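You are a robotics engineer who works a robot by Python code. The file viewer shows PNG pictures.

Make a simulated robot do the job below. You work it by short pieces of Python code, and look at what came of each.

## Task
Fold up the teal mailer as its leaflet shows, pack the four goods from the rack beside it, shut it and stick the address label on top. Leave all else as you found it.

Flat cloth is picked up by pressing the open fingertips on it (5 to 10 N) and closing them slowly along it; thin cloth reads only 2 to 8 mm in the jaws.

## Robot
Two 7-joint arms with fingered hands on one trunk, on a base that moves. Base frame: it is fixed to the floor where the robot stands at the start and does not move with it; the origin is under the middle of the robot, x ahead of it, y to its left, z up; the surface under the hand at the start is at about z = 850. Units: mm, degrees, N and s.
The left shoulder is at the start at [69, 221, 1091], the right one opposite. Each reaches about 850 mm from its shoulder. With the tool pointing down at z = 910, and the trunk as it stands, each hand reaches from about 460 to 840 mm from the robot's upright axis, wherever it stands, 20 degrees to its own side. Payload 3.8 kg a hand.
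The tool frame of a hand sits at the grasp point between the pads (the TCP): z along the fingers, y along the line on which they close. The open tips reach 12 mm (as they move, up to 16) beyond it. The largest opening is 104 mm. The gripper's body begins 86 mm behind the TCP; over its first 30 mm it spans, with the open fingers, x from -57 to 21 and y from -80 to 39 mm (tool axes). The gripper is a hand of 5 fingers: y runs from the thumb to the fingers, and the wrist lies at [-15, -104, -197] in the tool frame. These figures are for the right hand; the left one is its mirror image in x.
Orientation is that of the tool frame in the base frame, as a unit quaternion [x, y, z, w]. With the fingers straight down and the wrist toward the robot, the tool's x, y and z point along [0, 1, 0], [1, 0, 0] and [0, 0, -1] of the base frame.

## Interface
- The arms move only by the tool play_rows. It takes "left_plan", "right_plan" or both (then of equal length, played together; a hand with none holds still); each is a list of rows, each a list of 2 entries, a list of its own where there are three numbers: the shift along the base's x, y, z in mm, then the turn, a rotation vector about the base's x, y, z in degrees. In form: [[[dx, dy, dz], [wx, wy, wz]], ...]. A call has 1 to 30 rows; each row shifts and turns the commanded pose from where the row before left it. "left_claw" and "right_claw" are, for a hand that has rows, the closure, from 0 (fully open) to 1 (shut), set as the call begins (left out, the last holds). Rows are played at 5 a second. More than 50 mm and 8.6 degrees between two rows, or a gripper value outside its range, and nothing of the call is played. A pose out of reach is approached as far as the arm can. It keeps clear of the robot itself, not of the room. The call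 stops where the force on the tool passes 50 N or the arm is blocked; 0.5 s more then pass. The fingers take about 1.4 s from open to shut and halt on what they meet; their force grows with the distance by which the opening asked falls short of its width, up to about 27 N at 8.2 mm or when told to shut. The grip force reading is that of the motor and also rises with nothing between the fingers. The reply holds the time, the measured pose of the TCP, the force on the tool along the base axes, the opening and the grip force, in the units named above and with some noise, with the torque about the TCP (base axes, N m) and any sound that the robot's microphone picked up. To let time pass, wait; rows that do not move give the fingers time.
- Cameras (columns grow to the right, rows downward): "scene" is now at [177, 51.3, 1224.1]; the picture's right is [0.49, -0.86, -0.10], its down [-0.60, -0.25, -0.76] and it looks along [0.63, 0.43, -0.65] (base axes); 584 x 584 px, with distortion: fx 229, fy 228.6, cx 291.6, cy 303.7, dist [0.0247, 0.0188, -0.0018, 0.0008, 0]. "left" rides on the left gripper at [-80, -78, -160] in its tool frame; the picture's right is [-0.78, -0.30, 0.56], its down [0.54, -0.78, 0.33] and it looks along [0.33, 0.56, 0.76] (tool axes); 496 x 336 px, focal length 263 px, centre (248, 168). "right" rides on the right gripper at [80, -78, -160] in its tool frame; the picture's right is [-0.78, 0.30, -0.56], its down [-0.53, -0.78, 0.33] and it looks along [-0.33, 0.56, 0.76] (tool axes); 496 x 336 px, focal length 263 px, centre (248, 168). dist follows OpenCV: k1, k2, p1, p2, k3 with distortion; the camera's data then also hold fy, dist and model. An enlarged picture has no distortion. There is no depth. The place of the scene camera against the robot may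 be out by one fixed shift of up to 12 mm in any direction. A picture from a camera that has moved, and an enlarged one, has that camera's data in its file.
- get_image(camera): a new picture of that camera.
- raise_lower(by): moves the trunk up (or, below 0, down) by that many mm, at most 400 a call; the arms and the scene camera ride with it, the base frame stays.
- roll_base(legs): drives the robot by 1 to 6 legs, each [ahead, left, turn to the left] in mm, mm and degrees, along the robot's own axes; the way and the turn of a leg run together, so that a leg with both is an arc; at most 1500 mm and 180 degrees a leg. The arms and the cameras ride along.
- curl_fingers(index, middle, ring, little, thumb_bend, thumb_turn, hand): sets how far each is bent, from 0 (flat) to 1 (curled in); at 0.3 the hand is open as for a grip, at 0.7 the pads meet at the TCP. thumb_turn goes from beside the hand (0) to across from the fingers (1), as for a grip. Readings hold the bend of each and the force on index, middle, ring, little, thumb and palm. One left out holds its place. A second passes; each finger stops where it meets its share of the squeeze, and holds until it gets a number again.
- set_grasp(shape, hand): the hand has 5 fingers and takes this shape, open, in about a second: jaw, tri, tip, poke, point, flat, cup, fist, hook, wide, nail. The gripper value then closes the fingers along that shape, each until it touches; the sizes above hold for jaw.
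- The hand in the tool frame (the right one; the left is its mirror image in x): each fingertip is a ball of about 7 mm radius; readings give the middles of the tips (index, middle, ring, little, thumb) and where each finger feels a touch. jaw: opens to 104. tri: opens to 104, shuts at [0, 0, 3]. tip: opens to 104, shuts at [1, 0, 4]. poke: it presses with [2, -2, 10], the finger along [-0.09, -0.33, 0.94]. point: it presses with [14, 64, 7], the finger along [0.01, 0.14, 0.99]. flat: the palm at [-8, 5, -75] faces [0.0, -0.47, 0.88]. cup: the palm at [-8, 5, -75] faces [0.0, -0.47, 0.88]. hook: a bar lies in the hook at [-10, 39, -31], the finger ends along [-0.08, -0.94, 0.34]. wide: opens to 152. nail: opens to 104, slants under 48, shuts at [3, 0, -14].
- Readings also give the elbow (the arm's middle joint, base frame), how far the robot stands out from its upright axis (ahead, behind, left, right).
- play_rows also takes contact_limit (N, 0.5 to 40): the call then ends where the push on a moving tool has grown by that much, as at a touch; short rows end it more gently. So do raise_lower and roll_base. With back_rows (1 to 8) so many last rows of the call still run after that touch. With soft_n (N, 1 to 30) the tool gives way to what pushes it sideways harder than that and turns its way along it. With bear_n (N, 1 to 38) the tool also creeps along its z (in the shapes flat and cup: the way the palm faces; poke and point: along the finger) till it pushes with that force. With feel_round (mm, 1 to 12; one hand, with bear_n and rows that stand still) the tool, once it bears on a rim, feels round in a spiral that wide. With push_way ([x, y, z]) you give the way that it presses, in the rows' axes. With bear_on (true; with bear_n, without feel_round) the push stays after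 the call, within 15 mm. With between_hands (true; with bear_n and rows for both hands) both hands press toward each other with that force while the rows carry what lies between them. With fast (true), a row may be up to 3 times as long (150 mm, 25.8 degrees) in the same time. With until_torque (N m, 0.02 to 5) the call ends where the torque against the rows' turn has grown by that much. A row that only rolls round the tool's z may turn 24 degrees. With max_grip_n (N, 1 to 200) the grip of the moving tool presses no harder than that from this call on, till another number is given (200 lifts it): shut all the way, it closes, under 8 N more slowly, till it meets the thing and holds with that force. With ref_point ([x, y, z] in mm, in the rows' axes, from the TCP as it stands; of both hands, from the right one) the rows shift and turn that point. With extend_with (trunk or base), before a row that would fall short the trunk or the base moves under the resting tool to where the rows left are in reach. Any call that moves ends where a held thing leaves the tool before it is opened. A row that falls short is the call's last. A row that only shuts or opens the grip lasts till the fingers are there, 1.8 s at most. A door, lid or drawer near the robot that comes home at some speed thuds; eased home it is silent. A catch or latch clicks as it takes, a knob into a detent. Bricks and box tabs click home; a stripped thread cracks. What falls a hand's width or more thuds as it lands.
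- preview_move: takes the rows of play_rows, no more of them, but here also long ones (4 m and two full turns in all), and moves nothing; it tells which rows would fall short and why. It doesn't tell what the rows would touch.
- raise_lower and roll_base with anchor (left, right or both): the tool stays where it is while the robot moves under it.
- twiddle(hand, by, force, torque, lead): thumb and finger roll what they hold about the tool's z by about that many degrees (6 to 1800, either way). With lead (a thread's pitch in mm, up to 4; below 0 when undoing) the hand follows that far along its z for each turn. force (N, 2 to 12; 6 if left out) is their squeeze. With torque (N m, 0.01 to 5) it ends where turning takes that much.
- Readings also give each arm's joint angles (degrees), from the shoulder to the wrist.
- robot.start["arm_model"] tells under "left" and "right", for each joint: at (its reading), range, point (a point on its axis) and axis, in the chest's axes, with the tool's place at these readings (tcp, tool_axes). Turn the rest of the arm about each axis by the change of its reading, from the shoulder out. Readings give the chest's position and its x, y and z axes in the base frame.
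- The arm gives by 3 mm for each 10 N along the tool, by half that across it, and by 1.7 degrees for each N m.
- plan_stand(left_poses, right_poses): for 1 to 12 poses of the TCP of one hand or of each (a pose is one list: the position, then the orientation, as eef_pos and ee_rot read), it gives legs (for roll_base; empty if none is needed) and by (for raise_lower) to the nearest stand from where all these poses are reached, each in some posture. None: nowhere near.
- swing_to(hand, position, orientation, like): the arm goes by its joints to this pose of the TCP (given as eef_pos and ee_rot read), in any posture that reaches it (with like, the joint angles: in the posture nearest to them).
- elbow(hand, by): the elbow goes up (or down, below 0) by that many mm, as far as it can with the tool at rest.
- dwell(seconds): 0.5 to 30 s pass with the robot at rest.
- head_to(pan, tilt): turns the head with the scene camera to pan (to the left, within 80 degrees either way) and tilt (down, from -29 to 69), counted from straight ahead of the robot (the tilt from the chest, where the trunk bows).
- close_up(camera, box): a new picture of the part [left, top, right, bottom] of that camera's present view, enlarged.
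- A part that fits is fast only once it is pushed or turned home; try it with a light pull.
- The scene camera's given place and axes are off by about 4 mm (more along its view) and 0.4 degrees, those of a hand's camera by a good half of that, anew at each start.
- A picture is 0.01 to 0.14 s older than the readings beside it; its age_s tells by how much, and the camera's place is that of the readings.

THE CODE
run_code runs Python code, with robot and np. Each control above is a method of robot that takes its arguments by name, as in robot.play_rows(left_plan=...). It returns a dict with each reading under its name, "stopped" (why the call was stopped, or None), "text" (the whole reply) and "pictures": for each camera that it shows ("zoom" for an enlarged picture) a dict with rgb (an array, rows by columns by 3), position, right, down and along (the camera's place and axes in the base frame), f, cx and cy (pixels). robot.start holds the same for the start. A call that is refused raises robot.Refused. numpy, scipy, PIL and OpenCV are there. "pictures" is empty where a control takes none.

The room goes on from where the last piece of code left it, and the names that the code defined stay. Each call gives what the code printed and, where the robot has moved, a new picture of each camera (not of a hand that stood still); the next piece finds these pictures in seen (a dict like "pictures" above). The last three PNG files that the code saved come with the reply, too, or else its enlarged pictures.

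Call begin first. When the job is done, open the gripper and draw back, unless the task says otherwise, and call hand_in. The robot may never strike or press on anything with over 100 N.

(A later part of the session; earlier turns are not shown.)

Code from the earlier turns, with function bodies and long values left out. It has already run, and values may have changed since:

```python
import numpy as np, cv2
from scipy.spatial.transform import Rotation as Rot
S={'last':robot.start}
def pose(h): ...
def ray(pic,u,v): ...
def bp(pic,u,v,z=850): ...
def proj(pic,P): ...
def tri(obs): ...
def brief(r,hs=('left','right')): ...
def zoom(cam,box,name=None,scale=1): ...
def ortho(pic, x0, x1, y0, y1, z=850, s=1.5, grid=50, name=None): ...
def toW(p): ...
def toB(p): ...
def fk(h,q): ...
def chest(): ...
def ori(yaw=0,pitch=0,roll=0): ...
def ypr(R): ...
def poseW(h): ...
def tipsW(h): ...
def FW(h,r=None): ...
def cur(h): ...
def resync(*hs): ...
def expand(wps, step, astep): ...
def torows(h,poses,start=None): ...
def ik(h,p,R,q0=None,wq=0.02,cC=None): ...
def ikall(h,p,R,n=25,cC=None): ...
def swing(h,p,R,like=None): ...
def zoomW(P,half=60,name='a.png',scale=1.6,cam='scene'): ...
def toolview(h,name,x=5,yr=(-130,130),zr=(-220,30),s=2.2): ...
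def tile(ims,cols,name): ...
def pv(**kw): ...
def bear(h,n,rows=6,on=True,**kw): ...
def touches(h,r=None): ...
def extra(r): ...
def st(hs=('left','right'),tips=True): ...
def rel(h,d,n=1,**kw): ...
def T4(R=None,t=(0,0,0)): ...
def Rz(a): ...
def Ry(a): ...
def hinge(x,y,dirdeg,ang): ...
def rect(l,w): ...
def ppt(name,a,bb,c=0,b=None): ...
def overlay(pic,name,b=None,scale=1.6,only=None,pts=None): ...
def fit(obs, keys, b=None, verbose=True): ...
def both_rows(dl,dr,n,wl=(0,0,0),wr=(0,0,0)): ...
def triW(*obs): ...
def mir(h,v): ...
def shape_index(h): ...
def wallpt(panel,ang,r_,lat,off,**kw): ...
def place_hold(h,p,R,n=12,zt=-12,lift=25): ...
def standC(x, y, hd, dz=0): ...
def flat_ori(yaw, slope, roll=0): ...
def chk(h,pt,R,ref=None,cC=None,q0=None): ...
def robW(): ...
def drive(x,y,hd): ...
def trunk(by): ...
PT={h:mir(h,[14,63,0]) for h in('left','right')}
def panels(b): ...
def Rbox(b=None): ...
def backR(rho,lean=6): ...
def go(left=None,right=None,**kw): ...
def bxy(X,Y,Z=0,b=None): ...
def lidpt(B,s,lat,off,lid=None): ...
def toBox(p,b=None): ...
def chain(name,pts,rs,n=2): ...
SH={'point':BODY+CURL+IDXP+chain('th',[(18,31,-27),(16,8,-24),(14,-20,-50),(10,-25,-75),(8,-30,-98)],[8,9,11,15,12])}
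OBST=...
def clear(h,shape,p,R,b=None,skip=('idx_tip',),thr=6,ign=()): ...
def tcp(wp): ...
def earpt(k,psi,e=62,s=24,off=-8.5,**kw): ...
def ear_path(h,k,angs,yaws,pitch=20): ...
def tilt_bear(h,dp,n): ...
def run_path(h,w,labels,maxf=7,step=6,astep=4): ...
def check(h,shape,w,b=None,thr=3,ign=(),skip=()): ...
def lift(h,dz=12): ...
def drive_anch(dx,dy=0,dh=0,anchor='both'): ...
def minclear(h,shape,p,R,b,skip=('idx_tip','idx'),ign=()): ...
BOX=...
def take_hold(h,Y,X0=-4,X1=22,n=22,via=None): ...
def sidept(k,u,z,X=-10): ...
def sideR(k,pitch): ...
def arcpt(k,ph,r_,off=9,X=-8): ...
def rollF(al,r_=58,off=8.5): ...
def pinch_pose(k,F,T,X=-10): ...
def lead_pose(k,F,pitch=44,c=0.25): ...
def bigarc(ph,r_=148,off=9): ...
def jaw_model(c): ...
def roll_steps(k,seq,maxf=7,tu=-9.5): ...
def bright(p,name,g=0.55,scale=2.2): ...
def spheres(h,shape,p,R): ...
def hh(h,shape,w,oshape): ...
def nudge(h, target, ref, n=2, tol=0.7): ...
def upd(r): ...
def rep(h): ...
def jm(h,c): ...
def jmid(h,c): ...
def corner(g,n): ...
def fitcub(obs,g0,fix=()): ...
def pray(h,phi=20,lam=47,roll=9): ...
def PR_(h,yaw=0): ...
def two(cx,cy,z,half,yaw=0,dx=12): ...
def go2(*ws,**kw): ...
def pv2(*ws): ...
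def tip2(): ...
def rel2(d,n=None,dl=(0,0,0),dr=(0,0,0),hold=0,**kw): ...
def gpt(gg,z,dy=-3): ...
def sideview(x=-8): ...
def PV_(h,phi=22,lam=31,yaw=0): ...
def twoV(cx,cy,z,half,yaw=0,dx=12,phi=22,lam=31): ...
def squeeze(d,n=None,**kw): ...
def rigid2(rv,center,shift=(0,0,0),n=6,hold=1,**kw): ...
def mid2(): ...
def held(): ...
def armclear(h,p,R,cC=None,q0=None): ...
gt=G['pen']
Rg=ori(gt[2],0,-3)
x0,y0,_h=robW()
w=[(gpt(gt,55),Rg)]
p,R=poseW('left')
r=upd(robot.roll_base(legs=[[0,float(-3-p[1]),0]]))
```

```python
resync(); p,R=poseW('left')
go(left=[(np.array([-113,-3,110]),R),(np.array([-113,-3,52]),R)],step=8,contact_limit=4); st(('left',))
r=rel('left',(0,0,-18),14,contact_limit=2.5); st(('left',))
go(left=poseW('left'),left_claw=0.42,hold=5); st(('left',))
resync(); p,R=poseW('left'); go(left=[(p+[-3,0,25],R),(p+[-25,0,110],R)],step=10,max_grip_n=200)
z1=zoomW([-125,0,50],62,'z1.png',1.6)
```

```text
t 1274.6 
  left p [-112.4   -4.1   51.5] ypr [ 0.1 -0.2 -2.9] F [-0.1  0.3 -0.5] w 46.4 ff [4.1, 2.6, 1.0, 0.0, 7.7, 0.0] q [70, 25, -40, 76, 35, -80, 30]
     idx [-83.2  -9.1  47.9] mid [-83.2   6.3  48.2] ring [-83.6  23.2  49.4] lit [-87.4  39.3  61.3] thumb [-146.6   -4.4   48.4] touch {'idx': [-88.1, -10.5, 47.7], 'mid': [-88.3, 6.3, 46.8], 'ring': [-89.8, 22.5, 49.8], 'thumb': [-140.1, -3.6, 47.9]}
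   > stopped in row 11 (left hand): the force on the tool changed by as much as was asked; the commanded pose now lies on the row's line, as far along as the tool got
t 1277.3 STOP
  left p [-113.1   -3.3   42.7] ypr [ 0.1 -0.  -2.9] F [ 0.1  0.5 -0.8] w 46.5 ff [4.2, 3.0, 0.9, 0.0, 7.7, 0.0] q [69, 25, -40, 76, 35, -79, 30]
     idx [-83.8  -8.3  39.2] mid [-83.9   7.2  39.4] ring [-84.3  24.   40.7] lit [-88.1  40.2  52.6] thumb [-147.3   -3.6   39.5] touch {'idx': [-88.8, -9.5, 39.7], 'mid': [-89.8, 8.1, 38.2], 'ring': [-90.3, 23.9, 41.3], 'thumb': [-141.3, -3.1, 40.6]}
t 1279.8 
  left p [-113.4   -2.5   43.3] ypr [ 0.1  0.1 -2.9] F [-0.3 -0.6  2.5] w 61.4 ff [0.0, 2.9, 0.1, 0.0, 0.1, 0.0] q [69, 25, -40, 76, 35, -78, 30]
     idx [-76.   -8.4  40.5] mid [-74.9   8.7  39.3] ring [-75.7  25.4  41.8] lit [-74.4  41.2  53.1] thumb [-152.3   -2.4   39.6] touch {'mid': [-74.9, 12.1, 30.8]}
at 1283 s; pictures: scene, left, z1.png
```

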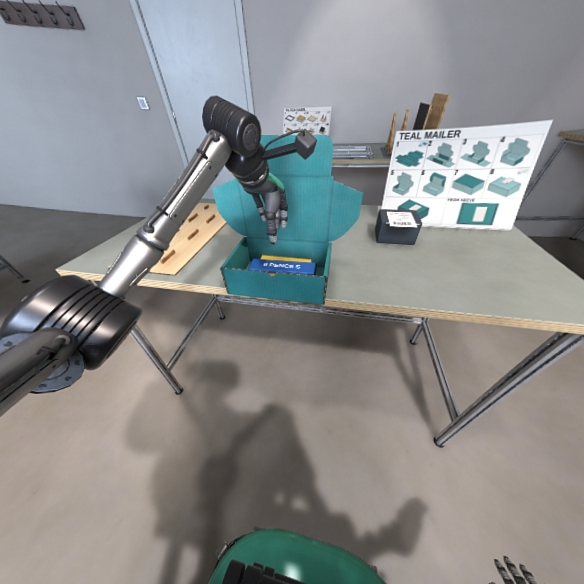

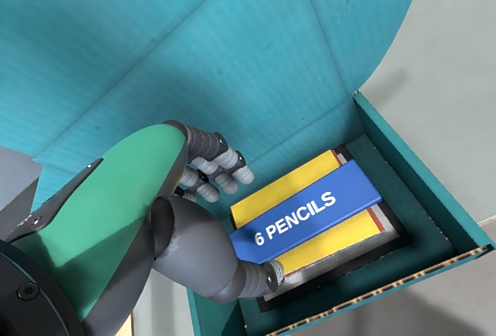

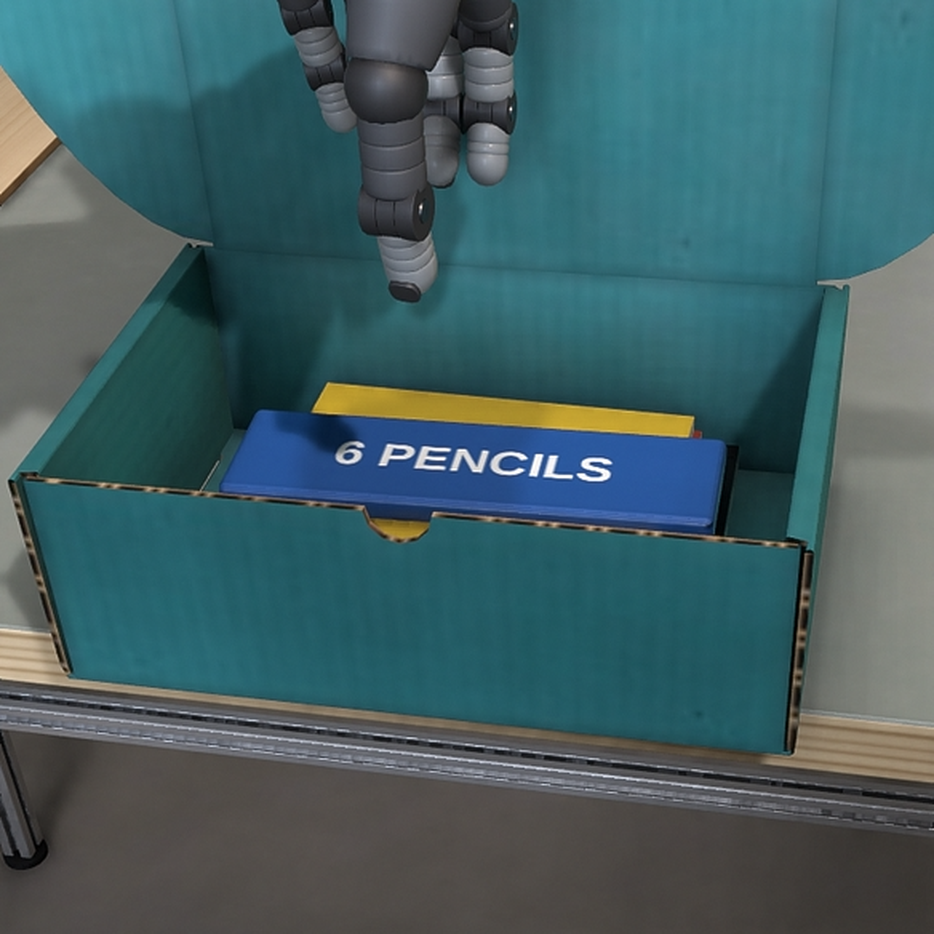

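```python
zoom('scene',[388,118,548,238],'z1.png',2.0)
za=zoomW(bxy(44,118,3),12,None); zb=zoomW(bxy(0,-118,3),75,None,cam='left')
tile([bright(za,None,0.5,1),bright(zb,None,0.45,1.7)],2,'z2.png')
```

```text
at 1283 s; pictures: z1.png, z2.png
```

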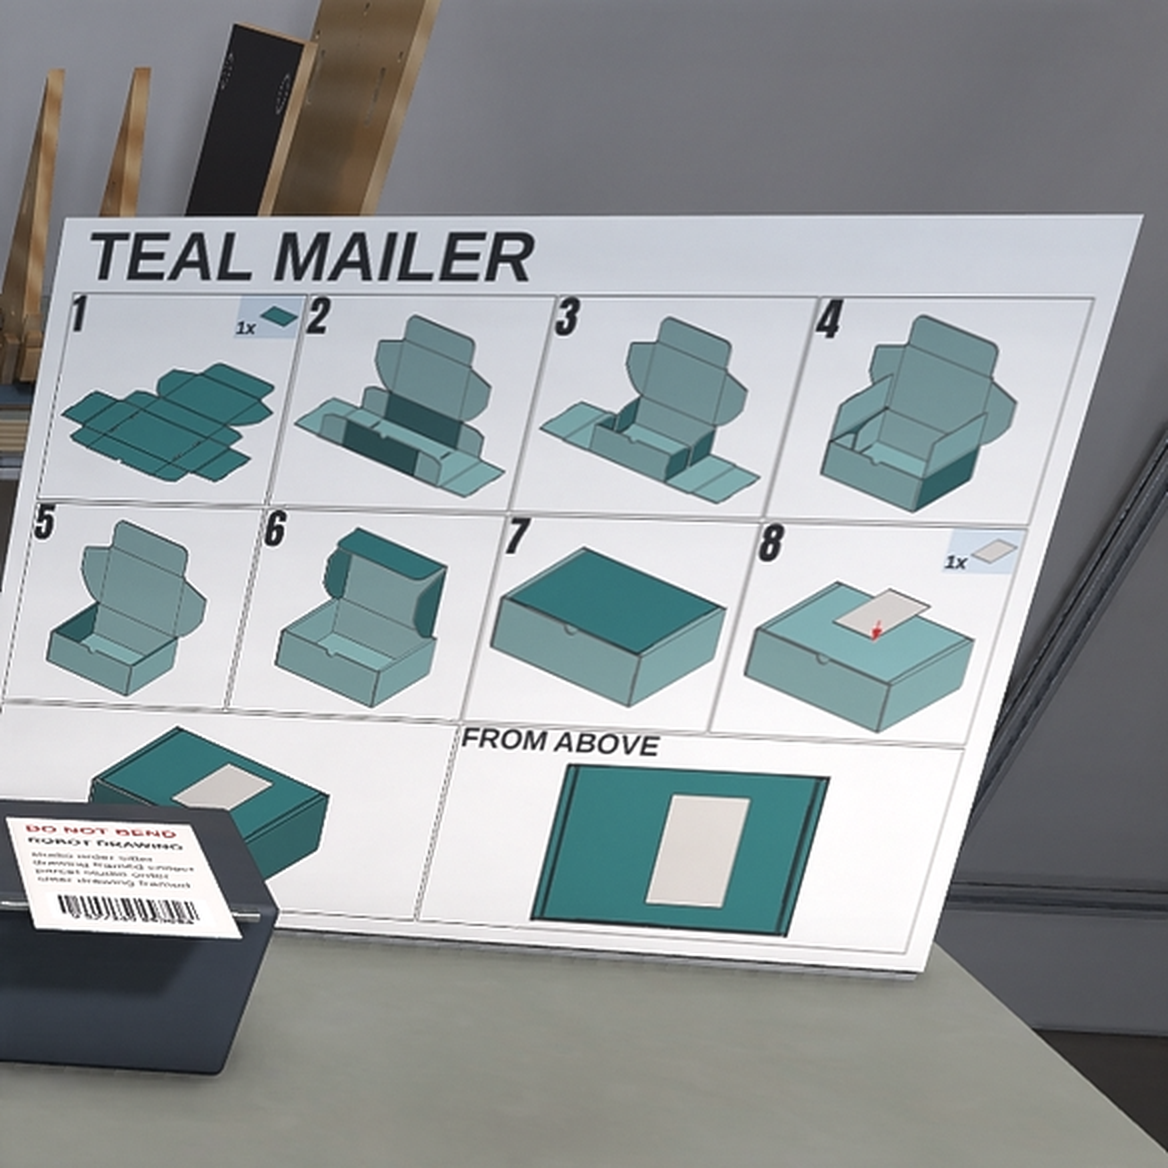

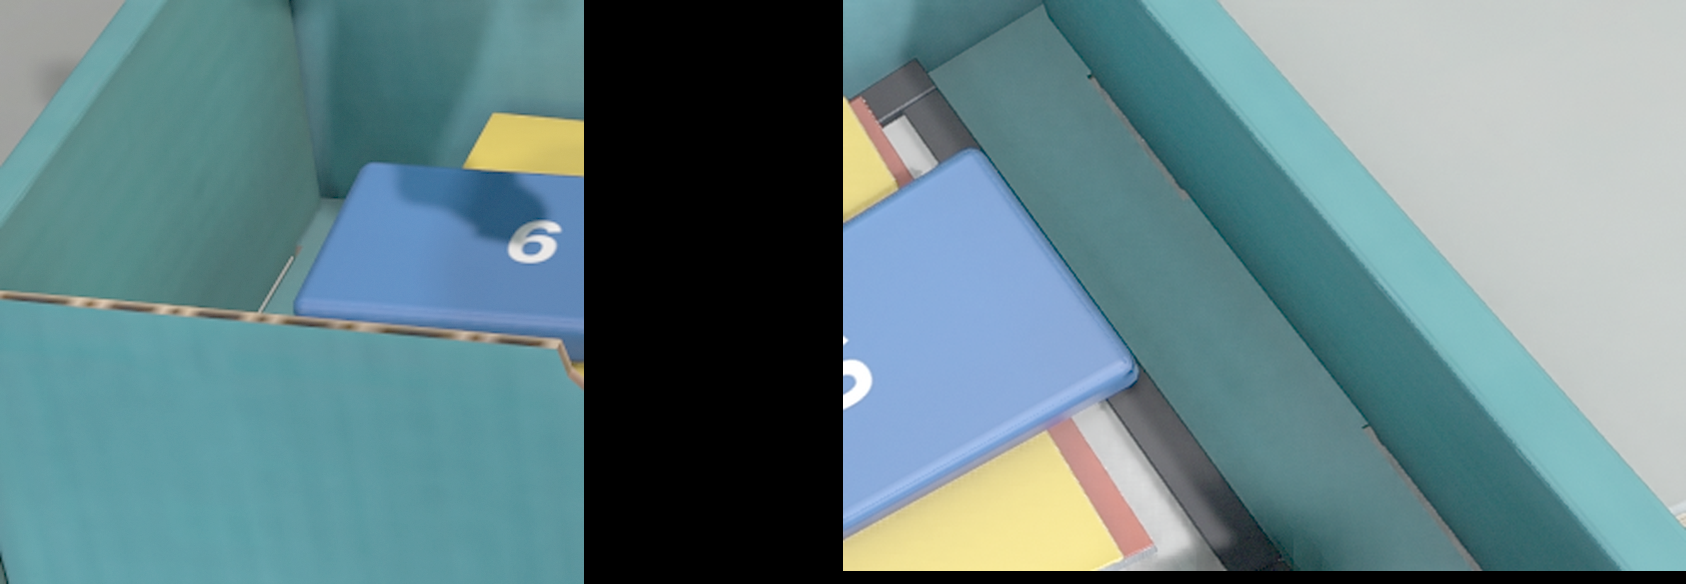

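```python
drive(-900,-60,0)
trunk(130)
x0,y0,_h=robW()
swing('right',np.array([x0+520,y0-200,230]),ori(70,25),like=[50,40,-40,100,80,-75,-30])
wl=[(np.array([x0+520,y0+200,230]),ori(-60,25))]
if pv(left=wl): go(left=wl,step=20,astep=6)
upd(robot.set_grasp(shape='point',hand='left')); upd(robot.set_grasp(shape='point',hand='right')); resync()
drive(-740,0,0); upd(robot.head_to(pan=0,tilt=33))
z1=zoomW([-80,0,160],105,None); overlay(z1,'z1.png',scale=1.7); st()
OBST.pop('frame',None);OBST.pop('pad',None);OBST.pop('pc',None);OBST.pop('pen',None)
OBST['rack']=((-160,312,0),(425,536,21))
```

```text
robot [-903.1  -60.3    0.4]
chest [-918.   -60.5  399.1]
ik [ 39.  46. -17.  92. 102. -75. -51.] 0.0 elbow [-731.8 -485.1  244.5]
PV 8 rows: every row is in reach
robot [-740.8   -3.9   -0. ]
t 1298.1 
  left p [-221.9  198.4  231.9] ypr [-59.8  24.9   0.3] F [0.4 0.5 0.4] w 0.0 ff [0.0, 0.0, 0.0, 0.0, 0.0, 0.1] q [30, 31, 1, 101, 80, -82, -41]
     idx [-205.6  143.2  257.7] mid [-228.5  229.7  280.9] ring [-218.8  240.7  285.4] lit [-209.2  249.   287.5] thumb [-227.8  175.3  269.5] touch {}
  right p [-220.3 -200.6  229.6] ypr [69.9 24.9 -0.1] F [ 0.9 -0.   0.7] w 0.1 ff [0.0, 0.1, 0.0, 0.0, 0.0, 0.1] q [41, 50, -22, 92, 106, -72, -52]
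     idx [-213.1 -142.4  255.7] mid [-222.  -232.1  278.2] ring [-209.3 -242.5  282.4] lit [-198.3 -248.   286.7] thumb [-231.6 -179.9  266.5] touch {}
at 1298 s; pictures: scene, right, left, z1.png
```

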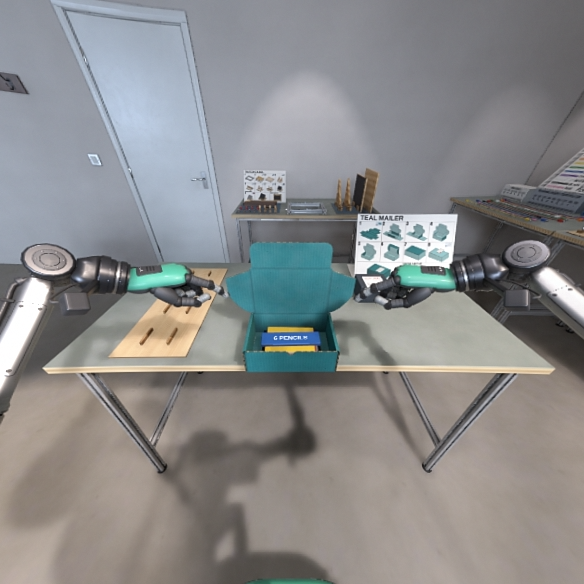

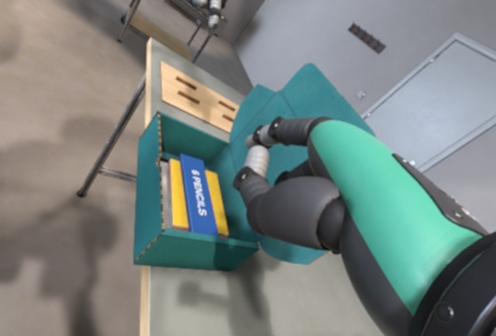

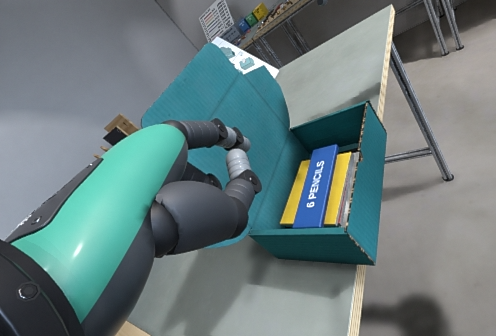

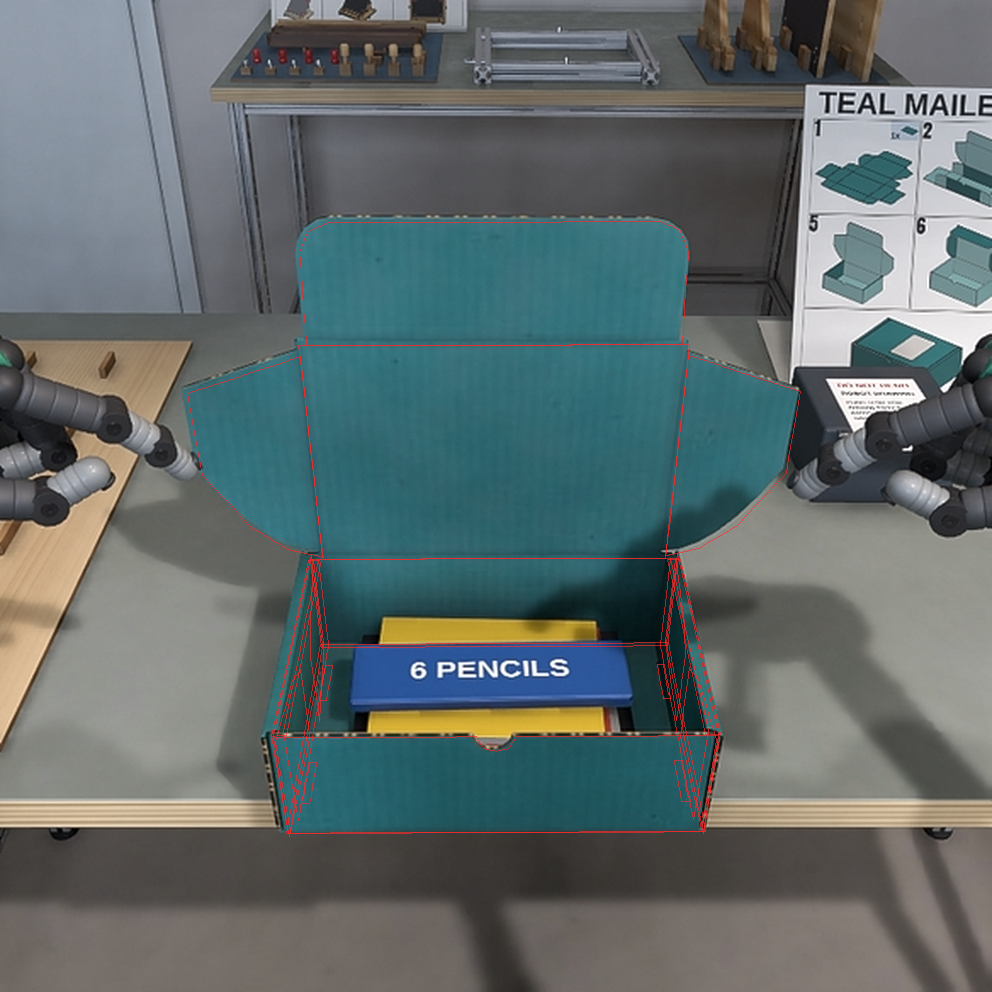

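```python
BOX.update(y=1.5)
tile([overlay(seen['left'],None,scale=2),overlay(seen['right'],None,scale=2)],2,'z1.png')
def mind(h,shape,p,R,b=None,skip=('idx_tip',),ign=(),nskip=0):
    sp=[s for s in (SH[shape] if isinstance(shape,str) else shape) if s[0] not in skip]
    if nskip:
        ii=[i for i,s in enumerate(sp) if s[0]=='idx'][:nskip]; sp=[s for i,s in enumerate(sp) if i not in ii]
    C=p+R.apply(np.array([mir(h,s[1]) for s in sp])); rr=np.array([s[2] for s in sp]); best=(999,'')
    for k,(M,poly) in panels(b or BOX).items():
        if k.startswith('slot') or k in ign: continue
        L=(np.linalg.inv(M)@np.c_[C,np.ones(len(C))].T).T[:,:3]; poly=np.array(poly,np.float32)
        near=np.abs(L[:,2])-rr<best[0]
        for i in np.where(near)[0]:
            d=np.hypot(max(0,-cv2.pointPolygonTest(poly,(float(L[i,0]),float(L[i,1])),True)),max(abs(L[i,2])-1.5,0))-rr[i]
            if d<best[0]: best=(round(d,1),sp[i][0]+'-'+k)
    for k,(lo,hi) in OBST.items():
        d=np.linalg.norm(np.maximum(np.maximum(np.array(lo)-C,C-np.array(hi)),0),axis=1)-rr; i=np.argmin(d)
        if d[i]<best[0]: best=(round(d[i],1),sp[i][0]+'-'+k)
    return best
def orz(yaw,pitch,rz): return ori(yaw,pitch)*Rot.from_euler('z',rz,degrees=True)
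PS=ppt('lid',143,0,8.5); print(PS)
res=[]; cC=standC(-640,0,0,150)
for yaw in (-20,-35,-50,-65):
  for pitch in (70,80,90,100):
    for rz in (-70,-45,-20,0,20):
        R=orz(yaw,pitch,rz); p=PS-R.apply(PT['left'])
        d=min(mind('left','point',p,R,b={**BOX,'tuck':t},nskip=2) for t in (0,105))
        if d[0]>2:
            q,e,P=ik('left',p,R,[40,30,-10,90,60,-50,0],cC=cC); res.append((d,yaw,pitch,rz,np.round(q).astype(int).tolist(),round(e),P[3].round().tolist()))
for x in sorted(res,key=lambda t:-t[0][0])[:14]: print(x)
```

```text
[-48.5   2.2 225.1]
((np.float64(5.8), 'th_tip-tuck'), -35, 100, -70, [8, -11, -29, 82, 53, 35, 14], 0, [-564.0, 151.0, 119.0])
((np.float64(5.7), 'idx-tuck'), -20, 100, -70, [14, -20, -29, 69, 53, 53, 7], 0, [-540.0, 108.0, 140.0])
((np.float64(5.4), 'th_tip-tuck'), -50, 100, -70, [10, 3, -33, 89, 56, 25, 26], 0, [-555.0, 221.0, 112.0])
((np.float64(5.4), 'flange-F'), -65, 100, -70, [19, 20, -43, 90, 56, 23, 48], 0, [-517.0, 303.0, 136.0])
at 1298 s; pictures: z1.png
```

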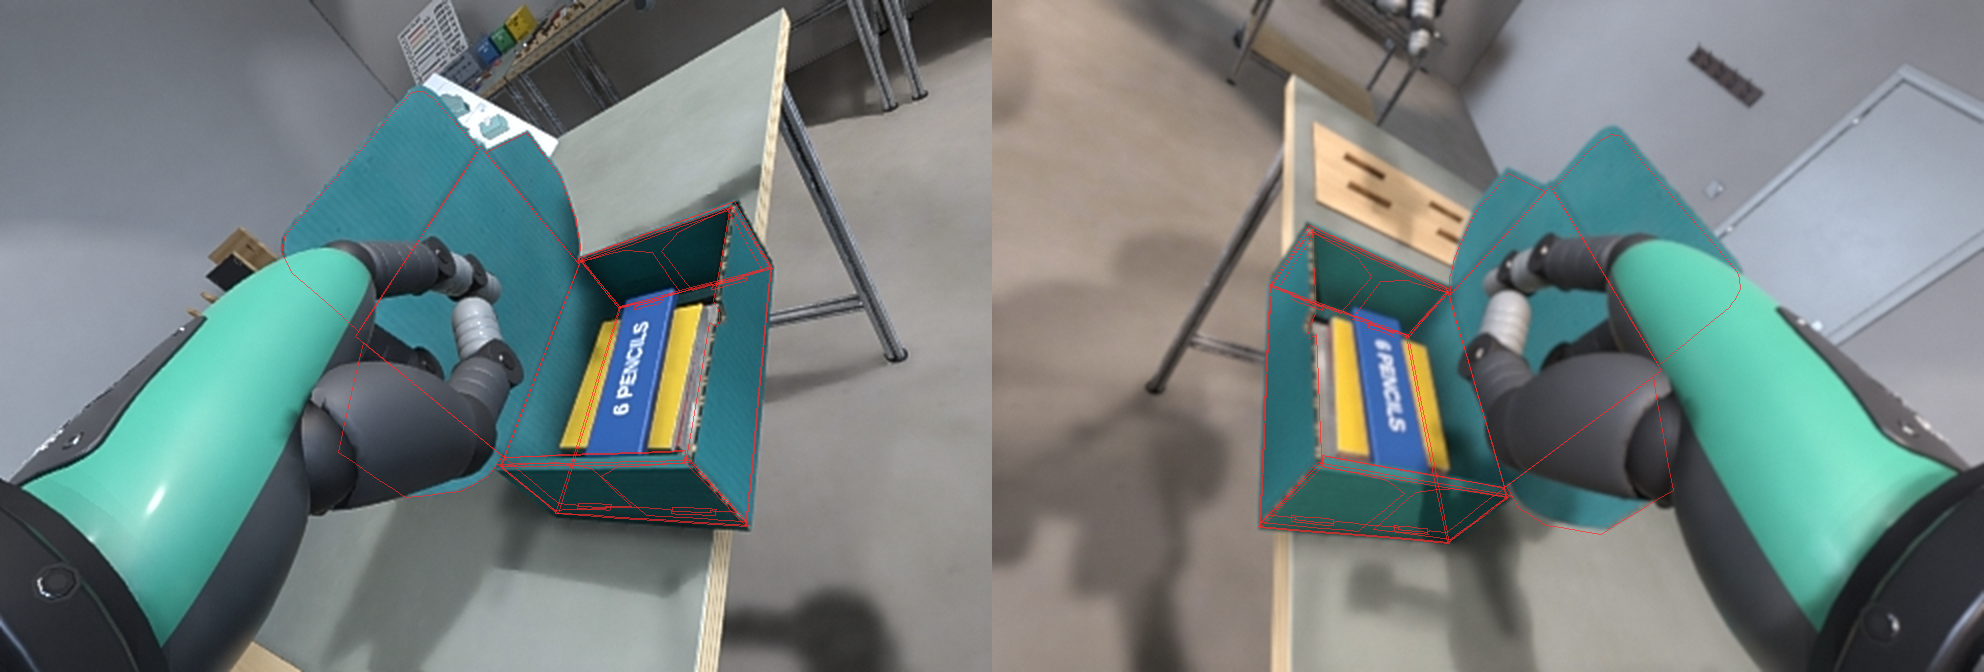

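```python
RS=orz(-48,100,-70); PS=ppt('lid',140,4,8.5); pS=PS-RS.apply(PT['left'])
CS,rS,nS=spheres('left','point',pS,RS)
def tuckpt(t,r_=63,lat=-8,off=-8.5,**kw): return ppt('tuck',r_,lat,off,{**BOX,'tuck':t,**kw})
print([tuckpt(t).round().tolist() for t in (0,45,90,105)])
cC=standC(-620,0,0,150); res=[]
for yaw in (80,90,100):
  for pitch in (5,20,35):
    for roll in (0,12):
        R=ori(yaw,pitch,roll); dd=[]; qq=[]
        for t in (0,30,60,90,105):
            p=tuckpt(t)-R.apply(PT['right']); d=mind('right','point',p,R,b={**BOX,'tuck':t},nskip=2)
            C,r1,n1=spheres('right','point',p,R); D=(np.linalg.norm(C[:,None]-CS[None],axis=2)-r1[:,None]-rS[None]).min()
            dd.append((d[0],round(D)))
            if t in(0,105):
                q,e,P=ik('right',p,R,[70,40,-40,70,80,-75,-30],cC=cC); qq.append((np.round(q).astype(int).tolist(),round(e)))
        print(yaw,pitch,roll,[(float(a),int(b)) for a,b in dd],qq)
```

```text
[[-30.0, -6.0, 304.0], [-77.0, -6.0, 292.0], [-102.0, -6.0, 251.0], [-103.0, -6.0, 234.0]]
80 5 0 [(-1.6, 71), (3.0, 66), (10.0, 56), (16.9, 29), (19.5, 14)] [([79, 19, -44, 56, 88, -89, -48], 0), ([63, 32, -45, 85, 89, -81, -38], 0)]
80 5 12 [(-2.1, 71), (3.7, 66), (10.9, 56), (16.9, 29), (15.2, 14)] [([86, 9, -42, 31, 88, -97, -54], 0), ([66, 26, -44, 72, 94, -89, -39], 0)]
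80 20 0 [(-6.4, 71), (-9.0, 66), (-5.3, 56), (1.6, 29), (4.7, 14)] [([69, 23, -37, 62, 95, -81, -53], 0), ([52, 34, -37, 88, 96, -72, -48], 0)]
80 20 12 [(-10.0, 71), (-7.2, 66), (-3.0, 56), (1.5, 29), (-4.3, 14)] [([76, 14, -35, 41, 96, -91, -57], 0), ([56, 28, -37, 74, 101, -82, -48], 0)]
80 35 0 [(-6.5, 71), (-8.0, 66), (-8.5, 56), (-8.0, 29), (-8.0, 14)] [([59, 22, -28, 64, 102, -75, -61], 0), ([40, 31, -27, 86, 103, -68, -60], 0)]
80 35 12 [(-11.0, 71), (-11.0, 66), (-10.8, 56), (-10.0, 29), (-10.0, 14)] [([68, 15, -28, 43, 104, -88, -65], 0), ([47, 25, -28, 72, 107, -79, -60], 0)]
90 5 0 [(-0.8, 71), (6.3, 66), (13.1, 56), (17.1, 29), (17.2, 14)] [([86, 10, -43, 37, 88, -95, -65], 0), ([66, 27, -45, 75, 92, -88, -51], 0)]
90 5 12 [(2.6, 71), (9.7, 66), (15.6, 56), (17.0, 29), (12.0, 14)] [([94, 1, -39, 11, 84, -101, -71], 19), ([70, 20, -44, 59, 94, -97, -52], 0)]
90 20 0 [(-5.1, 71), (-2.4, 66), (-0.1, 56), (1.7, 29), (2.2, 14)] [([77, 14, -36, 41, 95, -91, -68], 0), ([57, 28, -37, 75, 99, -82, -59], 0)]
90 20 12 [(0.3, 71), (2.0, 66), (2.4, 56), (1.7, 29), (-6.6, 14)] [([89, 4, -32, 11, 91, -100, -76], 15), ([63, 21, -37, 59, 101, -93, -60], 0)]
90 35 0 [(-5.4, 71), (-9.0, 66), (-10.1, 56), (-10.7, 29), (-10.2, 14)] [([70, 14, -28, 41, 103, -88, -75], 0), ([48, 25, -28, 72, 106, -80, -69], 0)]
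90 35 12 [(0.3, 71), (-5.6, 66), (-9.0, 56), (-11.0, 29), (-11.0, 14)] [([83, 5, -25, 11, 98, -99, -82], 16), ([56, 18, -29, 55, 107, -92, -69], 0)]
100 5 0 [(6.3, 71), (13.5, 66), (18.2, 56), (17.2, 29), (14.8, 14)] [([95, 0, -40, 11, 84, -99, -84], 13), ([70, 21, -45, 63, 93, -95, -64], 0)]
100 5 12 [(10.7, 71), (17.7, 66), (20.7, 56), (17.2, 29), (11.9, 14)] [([94, 0, -40, 11, 85, -105, -78], 45), ([77, 11, -44, 42, 92, -104, -66], 0)]
100 20 0 [(1.6, 71), (6.7, 66), (5.3, 56), (1.9, 29), (-0.3, 14)] [([90, 3, -33, 11, 91, -99, -88], 14), ([63, 21, -37, 60, 100, -92, -71], 0)]
100 20 12 [(7.2, 71), (11.0, 66), (7.7, 56), (1.9, 29), (-8.0, 14)] [([89, 3, -34, 11, 92, -104, -81], 46), ([72, 11, -37, 37, 98, -103, -74], 0)]
100 35 0 [(1.9, 71), (-1.0, 66), (-8.2, 56), (-10.4, 29), (-10.7, 14)] [([84, 5, -26, 11, 98, -98, -91], 17), ([57, 18, -29, 54, 106, -92, -79], 0)]
100 35 12 [(7.5, 71), (3.3, 66), (-5.7, 56), (-11.0, 29), (-13.0, 14)] [([84, 4, -28, 11, 100, -104, -85], 49), ([70, 8, -29, 24, 102, -105, -84], 0)]
at 1298 s; pictures: none, as the robot has not moved
```

```python
RT=ori(100,5,0); PR1=PT['right']; PL1=PT['left']
wl=[(np.array([-170,70,235]),orz(-55,60,-35),PL1),(PS+[-30,0,0],RS,PL1)]
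wr=[(np.array([-180,-110,330]),ori(85,15),PR1),(np.array([-140,-70,360]),ori(92,8),PR1)]
c1=check('left','point',wl,thr=8); c2=check('right','point',wr,thr=8)
if not c1 and not c2 and pv(left=wl,right=wr):
    go(left=wl,right=wr,step=15,astep=6)
    drive_anch(150); st()
    wr=[(np.array([-15,-8,360]),RT,PR1),(tuckpt(0,65)+[12,0,0],RT,PR1)]
    print(check('right','point',wr,thr=5)); pv(right=wr+[(tuckpt(t,65),RT,PR1) for t in (0,45,90,105)]); pv(left=[(PS,RS,PL1)])
```

```text
CHK 22 {}
CHK 14 {}
PV 14 rows: right hand would fall short: row 14 (row 14: the arm is stretched; short by 5.0 mm and 1.0 degrees; no clear posture reaches the last pose from here; it does with the base 100.0 mm ahead and 0.0 to the left; it does with the tool turned by [3.0, -15.0, -2.0] degrees about the base axes; with extend_with the robot looks for a place from which the rows are in reach)
at 1298 s; pictures: scene
```

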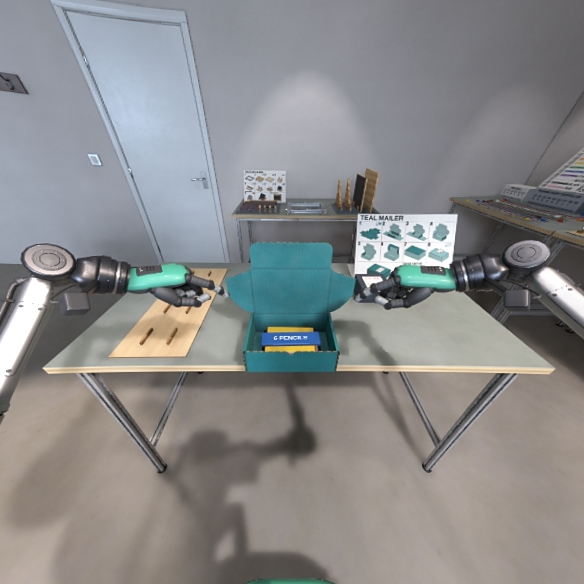

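```python
wr=[(np.array([-190,-120,310]),ori(80,18),PR1),(np.array([-160,-80,345]),ori(88,12),PR1)]
if pv(left=wl,right=wr):
    go(left=wl,right=wr,step=15,astep=6)
    drive_anch(165); st()
    wr=[(np.array([-90,-40,355]),RT,PR1),(np.array([-17,-8,350]),RT,PR1),(tuckpt(0,65)+[12,0,0],RT,PR1)]
    print(check('right','point',wr,thr=5)); pv(right=wr+[(tuckpt(t,65),RT,PR1) for t in (0,45,90,105)]); pv(left=[(PS,RS,PL1)])
    print(toW(S['last']['left_elbow']),toW(S['last']['right_elbow']))
```

```text
PV 14 rows: every row is in reach
robot [-574.6   -0.4   -0. ]
t 1307.0 
  left p [-113.9  -36.   186.5] ypr [  45.3   19.7 -100.6] F [ 0.6  0.  -0.2] w 0.0 ff [0.0, 0.2, 0.0, 0.0, 0.0, 0.0] q [14, 24, -58, 106, 86, 51, 6]
     idx [-78.1   3.7 220. ] mid [-152.2    2.5  164.7] ring [-152.5    6.7  150. ] lit [-151.2   10.1  136.7] thumb [-116.9    3.   207.8] touch {}
  right p [-148.6 -143.6  331.9] ypr [87.7 11.8 -0. ] F [-0.3 -0.7 -0.5] w 0.1 ff [0.1, 0.0, 0.0, 0.0, 0.0, 0.0] q [59, 46, -27, 104, 107, -92, -36]
     idx [-159.4  -81.6  344.5] mid [-140.1 -162.4  386.1] ring [-124.8 -167.4  391.3] lit [-112.6 -168.3  395.8] thumb [-165.3 -119.5  364.4] touch {}
CHK 18 {}
{}
PV 12 rows: every row is in reach
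PV 1 rows: every row is in reach
[-485.5  315.2  129.6] [-363.2 -426.4  302.8]
at 1307 s; pictures: scene, right, left
```

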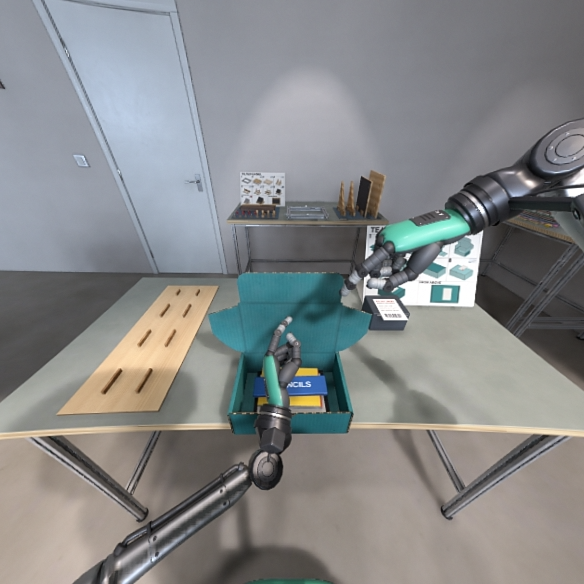

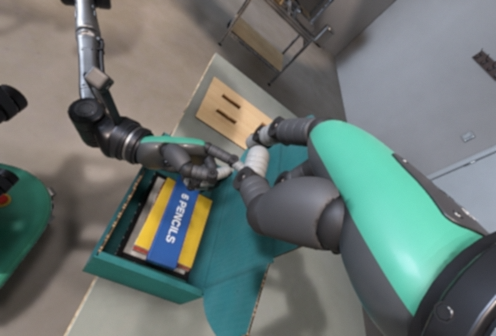

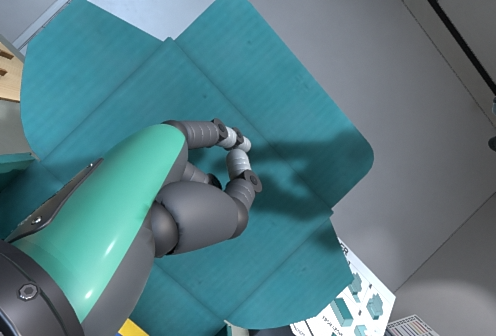

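```python
go(left=(PS+[0,0,1],RS,PL1),step=6); print(nudge('left',PS+[0.5,0,0],PL1)); rep('left')
go(right=wr,step=12); print(nudge('right',tuckpt(0,65)+[12,0,0],PR1))
ok=run_path('right',[(tuckpt(t,65),RT,PR1) for t in (0,12,25,38,50)],[0,12,25,38,50],maxf=8,step=5)
z1=zoomW([-70,0,230],75,None); overlay(z1,'z1.png',b={**BOX,'tuck':50},scale=1.6)
```

```text
[-48.1   6.3 223.8]
[ 0.6 -0.6  0.1] w 95.9 [0.1, 0.0, 0.0, 0.1, 0.1, 0.0] {} | [-0.   0.6 -0.7]
[-18.3  -4.8 305.4]
0 [ 0.8 -0.2 -0.8] [0.7, 0.0, 0.1, 0.1, 0.1, 0.0] {'idx': [90.0, -9.0, 309.0]} | [-0.9  0.1 -1.2]
12 [ 3.3 -0.6  0.5] [2.6, 0.0, 0.1, 0.0, 0.0, 0.1] {'idx': [76.0, -7.0, 303.0]} | [-3.7  0.9  0.2]
25 [ 3.6 -1.5  0.7] [4.0, 0.1, 0.0, 0.1, 0.0, 0.1] {'idx': [62.0, -5.0, 300.0]} | [-5.7  0.3 -0.2]
38 [5.6 0.7 0.7] [4.7, 0.1, 0.0, 0.0, 0.1, 0.1] {'idx': [49.0, -3.0, 295.0]} | [-6.4 -0.8 -1.3]
50 [4.7 0.2 2.1] [4.7, 0.0, 0.0, 0.0, 0.1, 0.0] {'idx': [38.0, -2.0, 286.0]} | [-5.8 -2.3 -3.2]
at 1321 s; pictures: scene, right, left, z1.png
```

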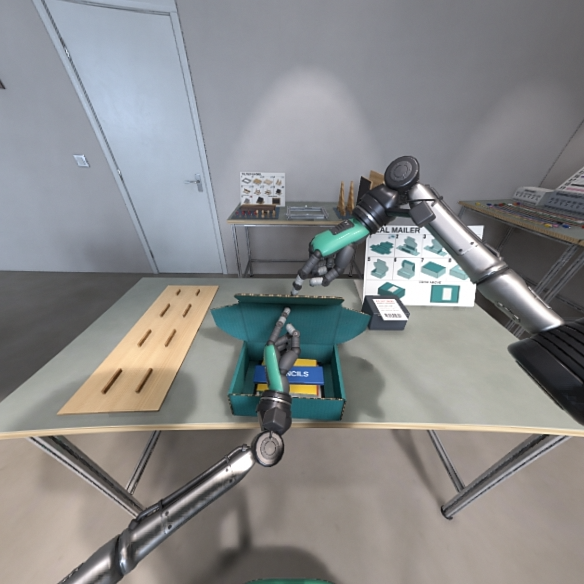

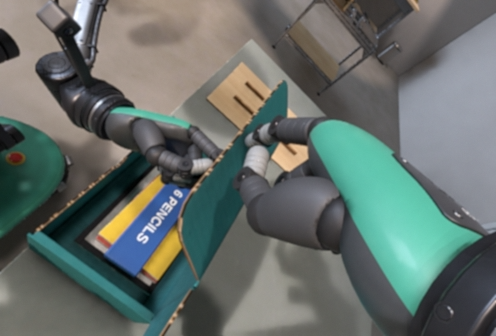

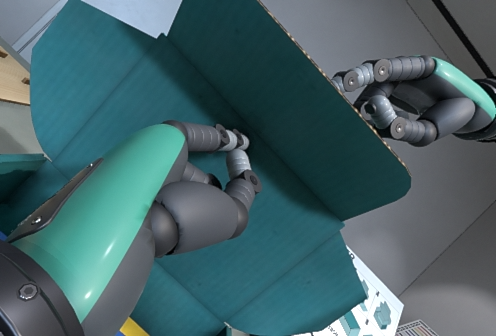

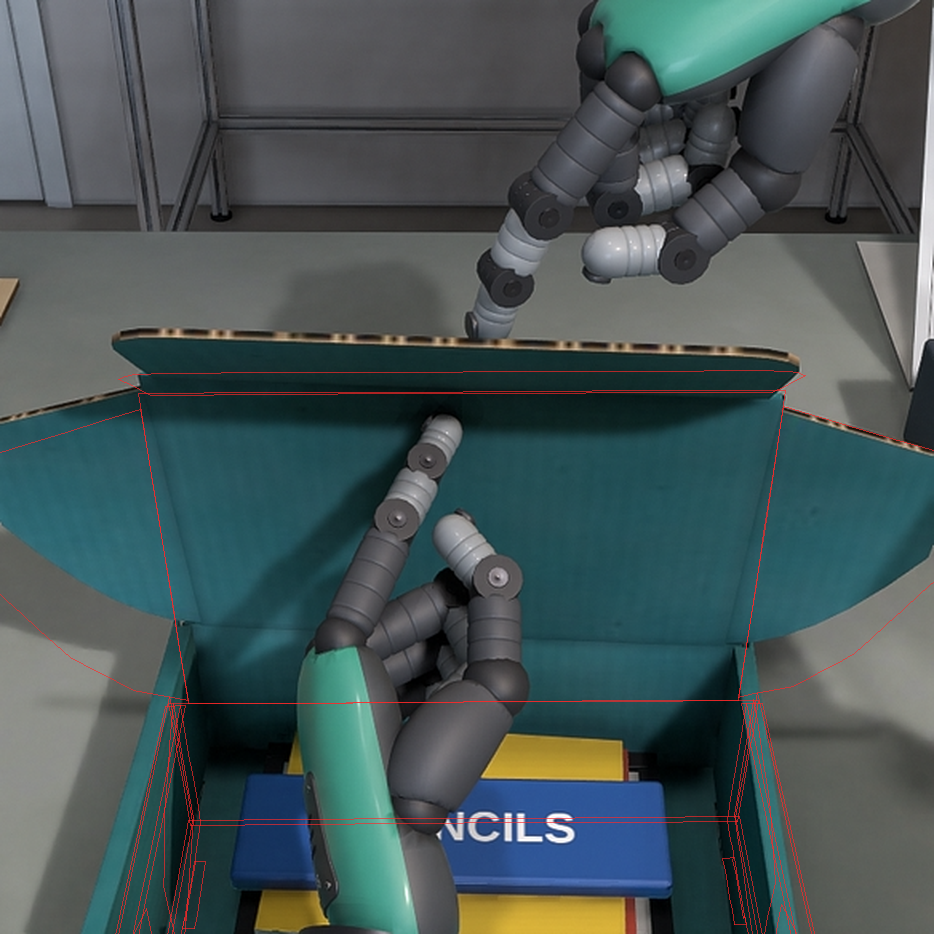

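```python
zs=zoomW([-90,0,120],100,None)
obs=[(z1,1.6,[('lid',159,116,1.5,140,375),('lid',159,-116,1.5,784,394),('lid',0,116,1.5,190,625),('lid',0,-116,1.5,738,646)]),
     (seen['left'],1,[('lid',159,116,1.5,163,35),('lid',159,-116,1.5,345,221)]),(seen['scene'],1,[('F',80.5,-124,0,228,395),('F',80.5,124,0,346,400)])]
b=fit(obs,['x','y','th','lid'])
b=fit([(seen['left'],1,[('tuck',70,-103,0,408,175)]),(seen['right'],1,[('tuck',70,103,0,284,80)]),(z1,1.6,[('tuck',70,103,0,120,333),('tuck',70,-103,0,792,355)])],['tuck'],b=b)
tile([overlay(zs,None,b=b,scale=1.5),overlay(seen['left'],None,b=b,scale=1.6)],2,'z1.png'); st()
```

```text
{'x': -87.6, 'y': 6.5, 'th': -2.8, 'lid': 9.6} res px [  1.   1.  -3.   1.  13.   4. -10.   2.  -0.   2.  -6.   1.   2.  -1.  -2.  -0.]
{'tuck': 35.1} res px [ -7.   6.   7.  10.   5.   2. -13.  -1.]
t 1320.8 
  left p [-87.  -34.  187.4] ypr [  45.7   19.6 -100.6] F [-5.8 -2.3 -3.2] w 0.0 ff [6.1, 0.1, 0.1, 0.1, 0.0, 0.0] q [16, 22, -56, 102, 87, 49, 8]
     idx [-50.    6.1 220. ] mid [-125.6    4.2  165.6] ring [-126.     8.5  151. ] lit [-124.7   11.8  137.6] thumb [-90.3   5.  208.7] touch {'idx': [-40.8, 8.7, 219.8]}
  right p [-56.9 -66.9 285.3] ypr [99.4  5.   0. ] F [4.7 0.2 2.1] w 0.1 ff [4.7, 0.0, 0.0, 0.0, 0.1, 0.0] q [74, 24, -43, 72, 96, -98, -54]
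     idx [-81.2  -6.4 290.5] mid [-45.7 -77.  341.3] ring [-29.8 -78.2 347. ] lit [-17.8 -76.1 351.5] thumb [-78.7 -43.  314.8] touch {'idx': [-86.7, -0.2, 286.2]}
at 1321 s; pictures: z1.png
```

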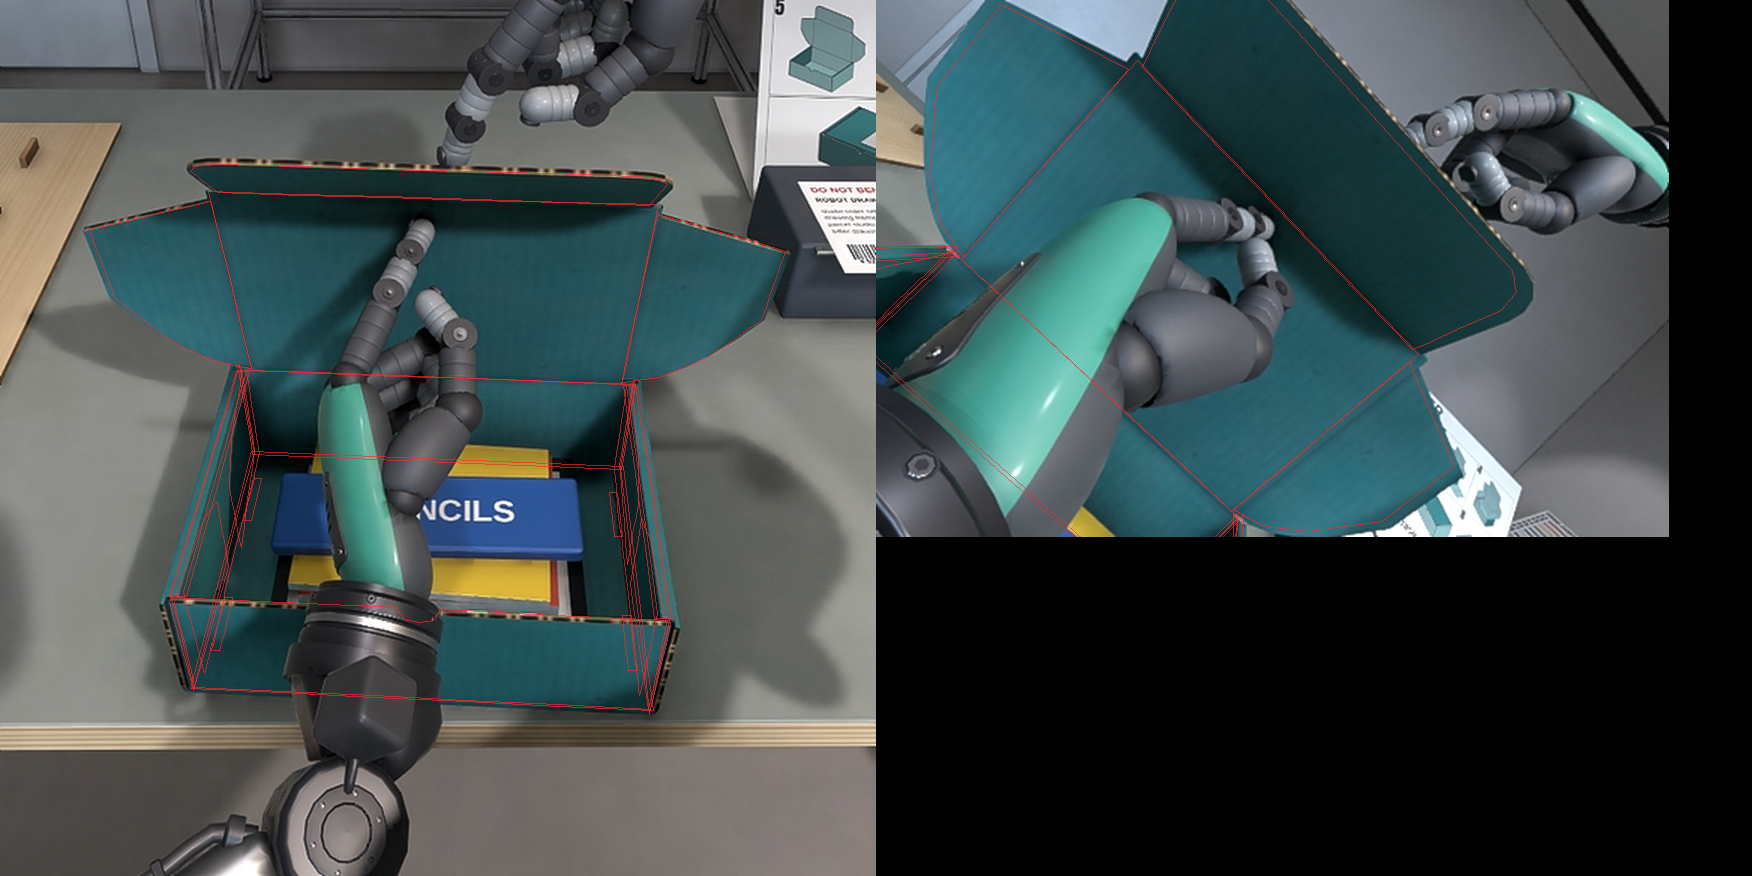

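```python
BOX.update(x=b['x'],y=b['y'],th=b['th'],lid=b['lid'])
RT=ori(98,5,0)
ok=run_path('right',[(tuckpt(t,65,-8),RT,PR1) for t in (50,62,75,88)],[50,62,75,88],maxf=8,step=5)
if ok:
    rel('left',(-2,0,-13),5)
    ok=run_path('right',[(tuckpt(t,65,-8),RT,PR1) for t in (96,104)],[96,104],maxf=8,step=4)
zs=zoomW([-90,0,170],100,None); pl=robot.get_image(camera='left')['pictures']['left']; pr=robot.get_image(camera='right')['pictures']['right']
bb={**BOX,'tuck':100}
tile([overlay(zs,None,b=bb,scale=1.5),overlay(pl,None,b=bb,scale=1.8),overlay(pr,None,b=bb,scale=1.8)],2,'z1.png')
```

```text
50 [ 1.6 -0.5  5.4] [4.5, 0.0, 0.0, 0.1, 0.0, 0.0] {'idx': [-2.0, -6.0, 278.0]} | [-3.9  0.2 -1.3]
62 [ 0.6 -0.6  4. ] [4.0, 0.0, 0.0, 0.0, 0.0, 0.1] {'idx': [-9.0, -5.0, 265.0]} | [-2.3  0.8 -1.4]
75 [ 1.5 -0.1  3.2] [4.2, 0.0, 0.0, 0.0, 0.1, 0.0] {'idx': [-11.0, -6.0, 252.0]} | [-4.3  2.5 -0.9]
88 [ 0.7 -0.5  3.7] [4.2, 0.0, 0.0, 0.1, 0.0, 0.1] {'idx': [-10.0, -9.0, 238.0]} | [-3.4  2.4 -0.1]
96 [-1.6 -0.1  3.3] [3.3, 0.0, 0.1, 0.0, 0.1, 0.1] {'idx': [-9.0, -9.0, 228.0]} | [ 0.1  0.2 -0.4]
104 [-0.5 -0.1  3.2] [4.0, 0.1, 0.0, 0.0, 0.0, 0.0] {'idx': [-6.0, -8.0, 219.0]} | [-1.1 -0.4  0.1]
at 1329 s; pictures: scene, right, left, z1.png
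```

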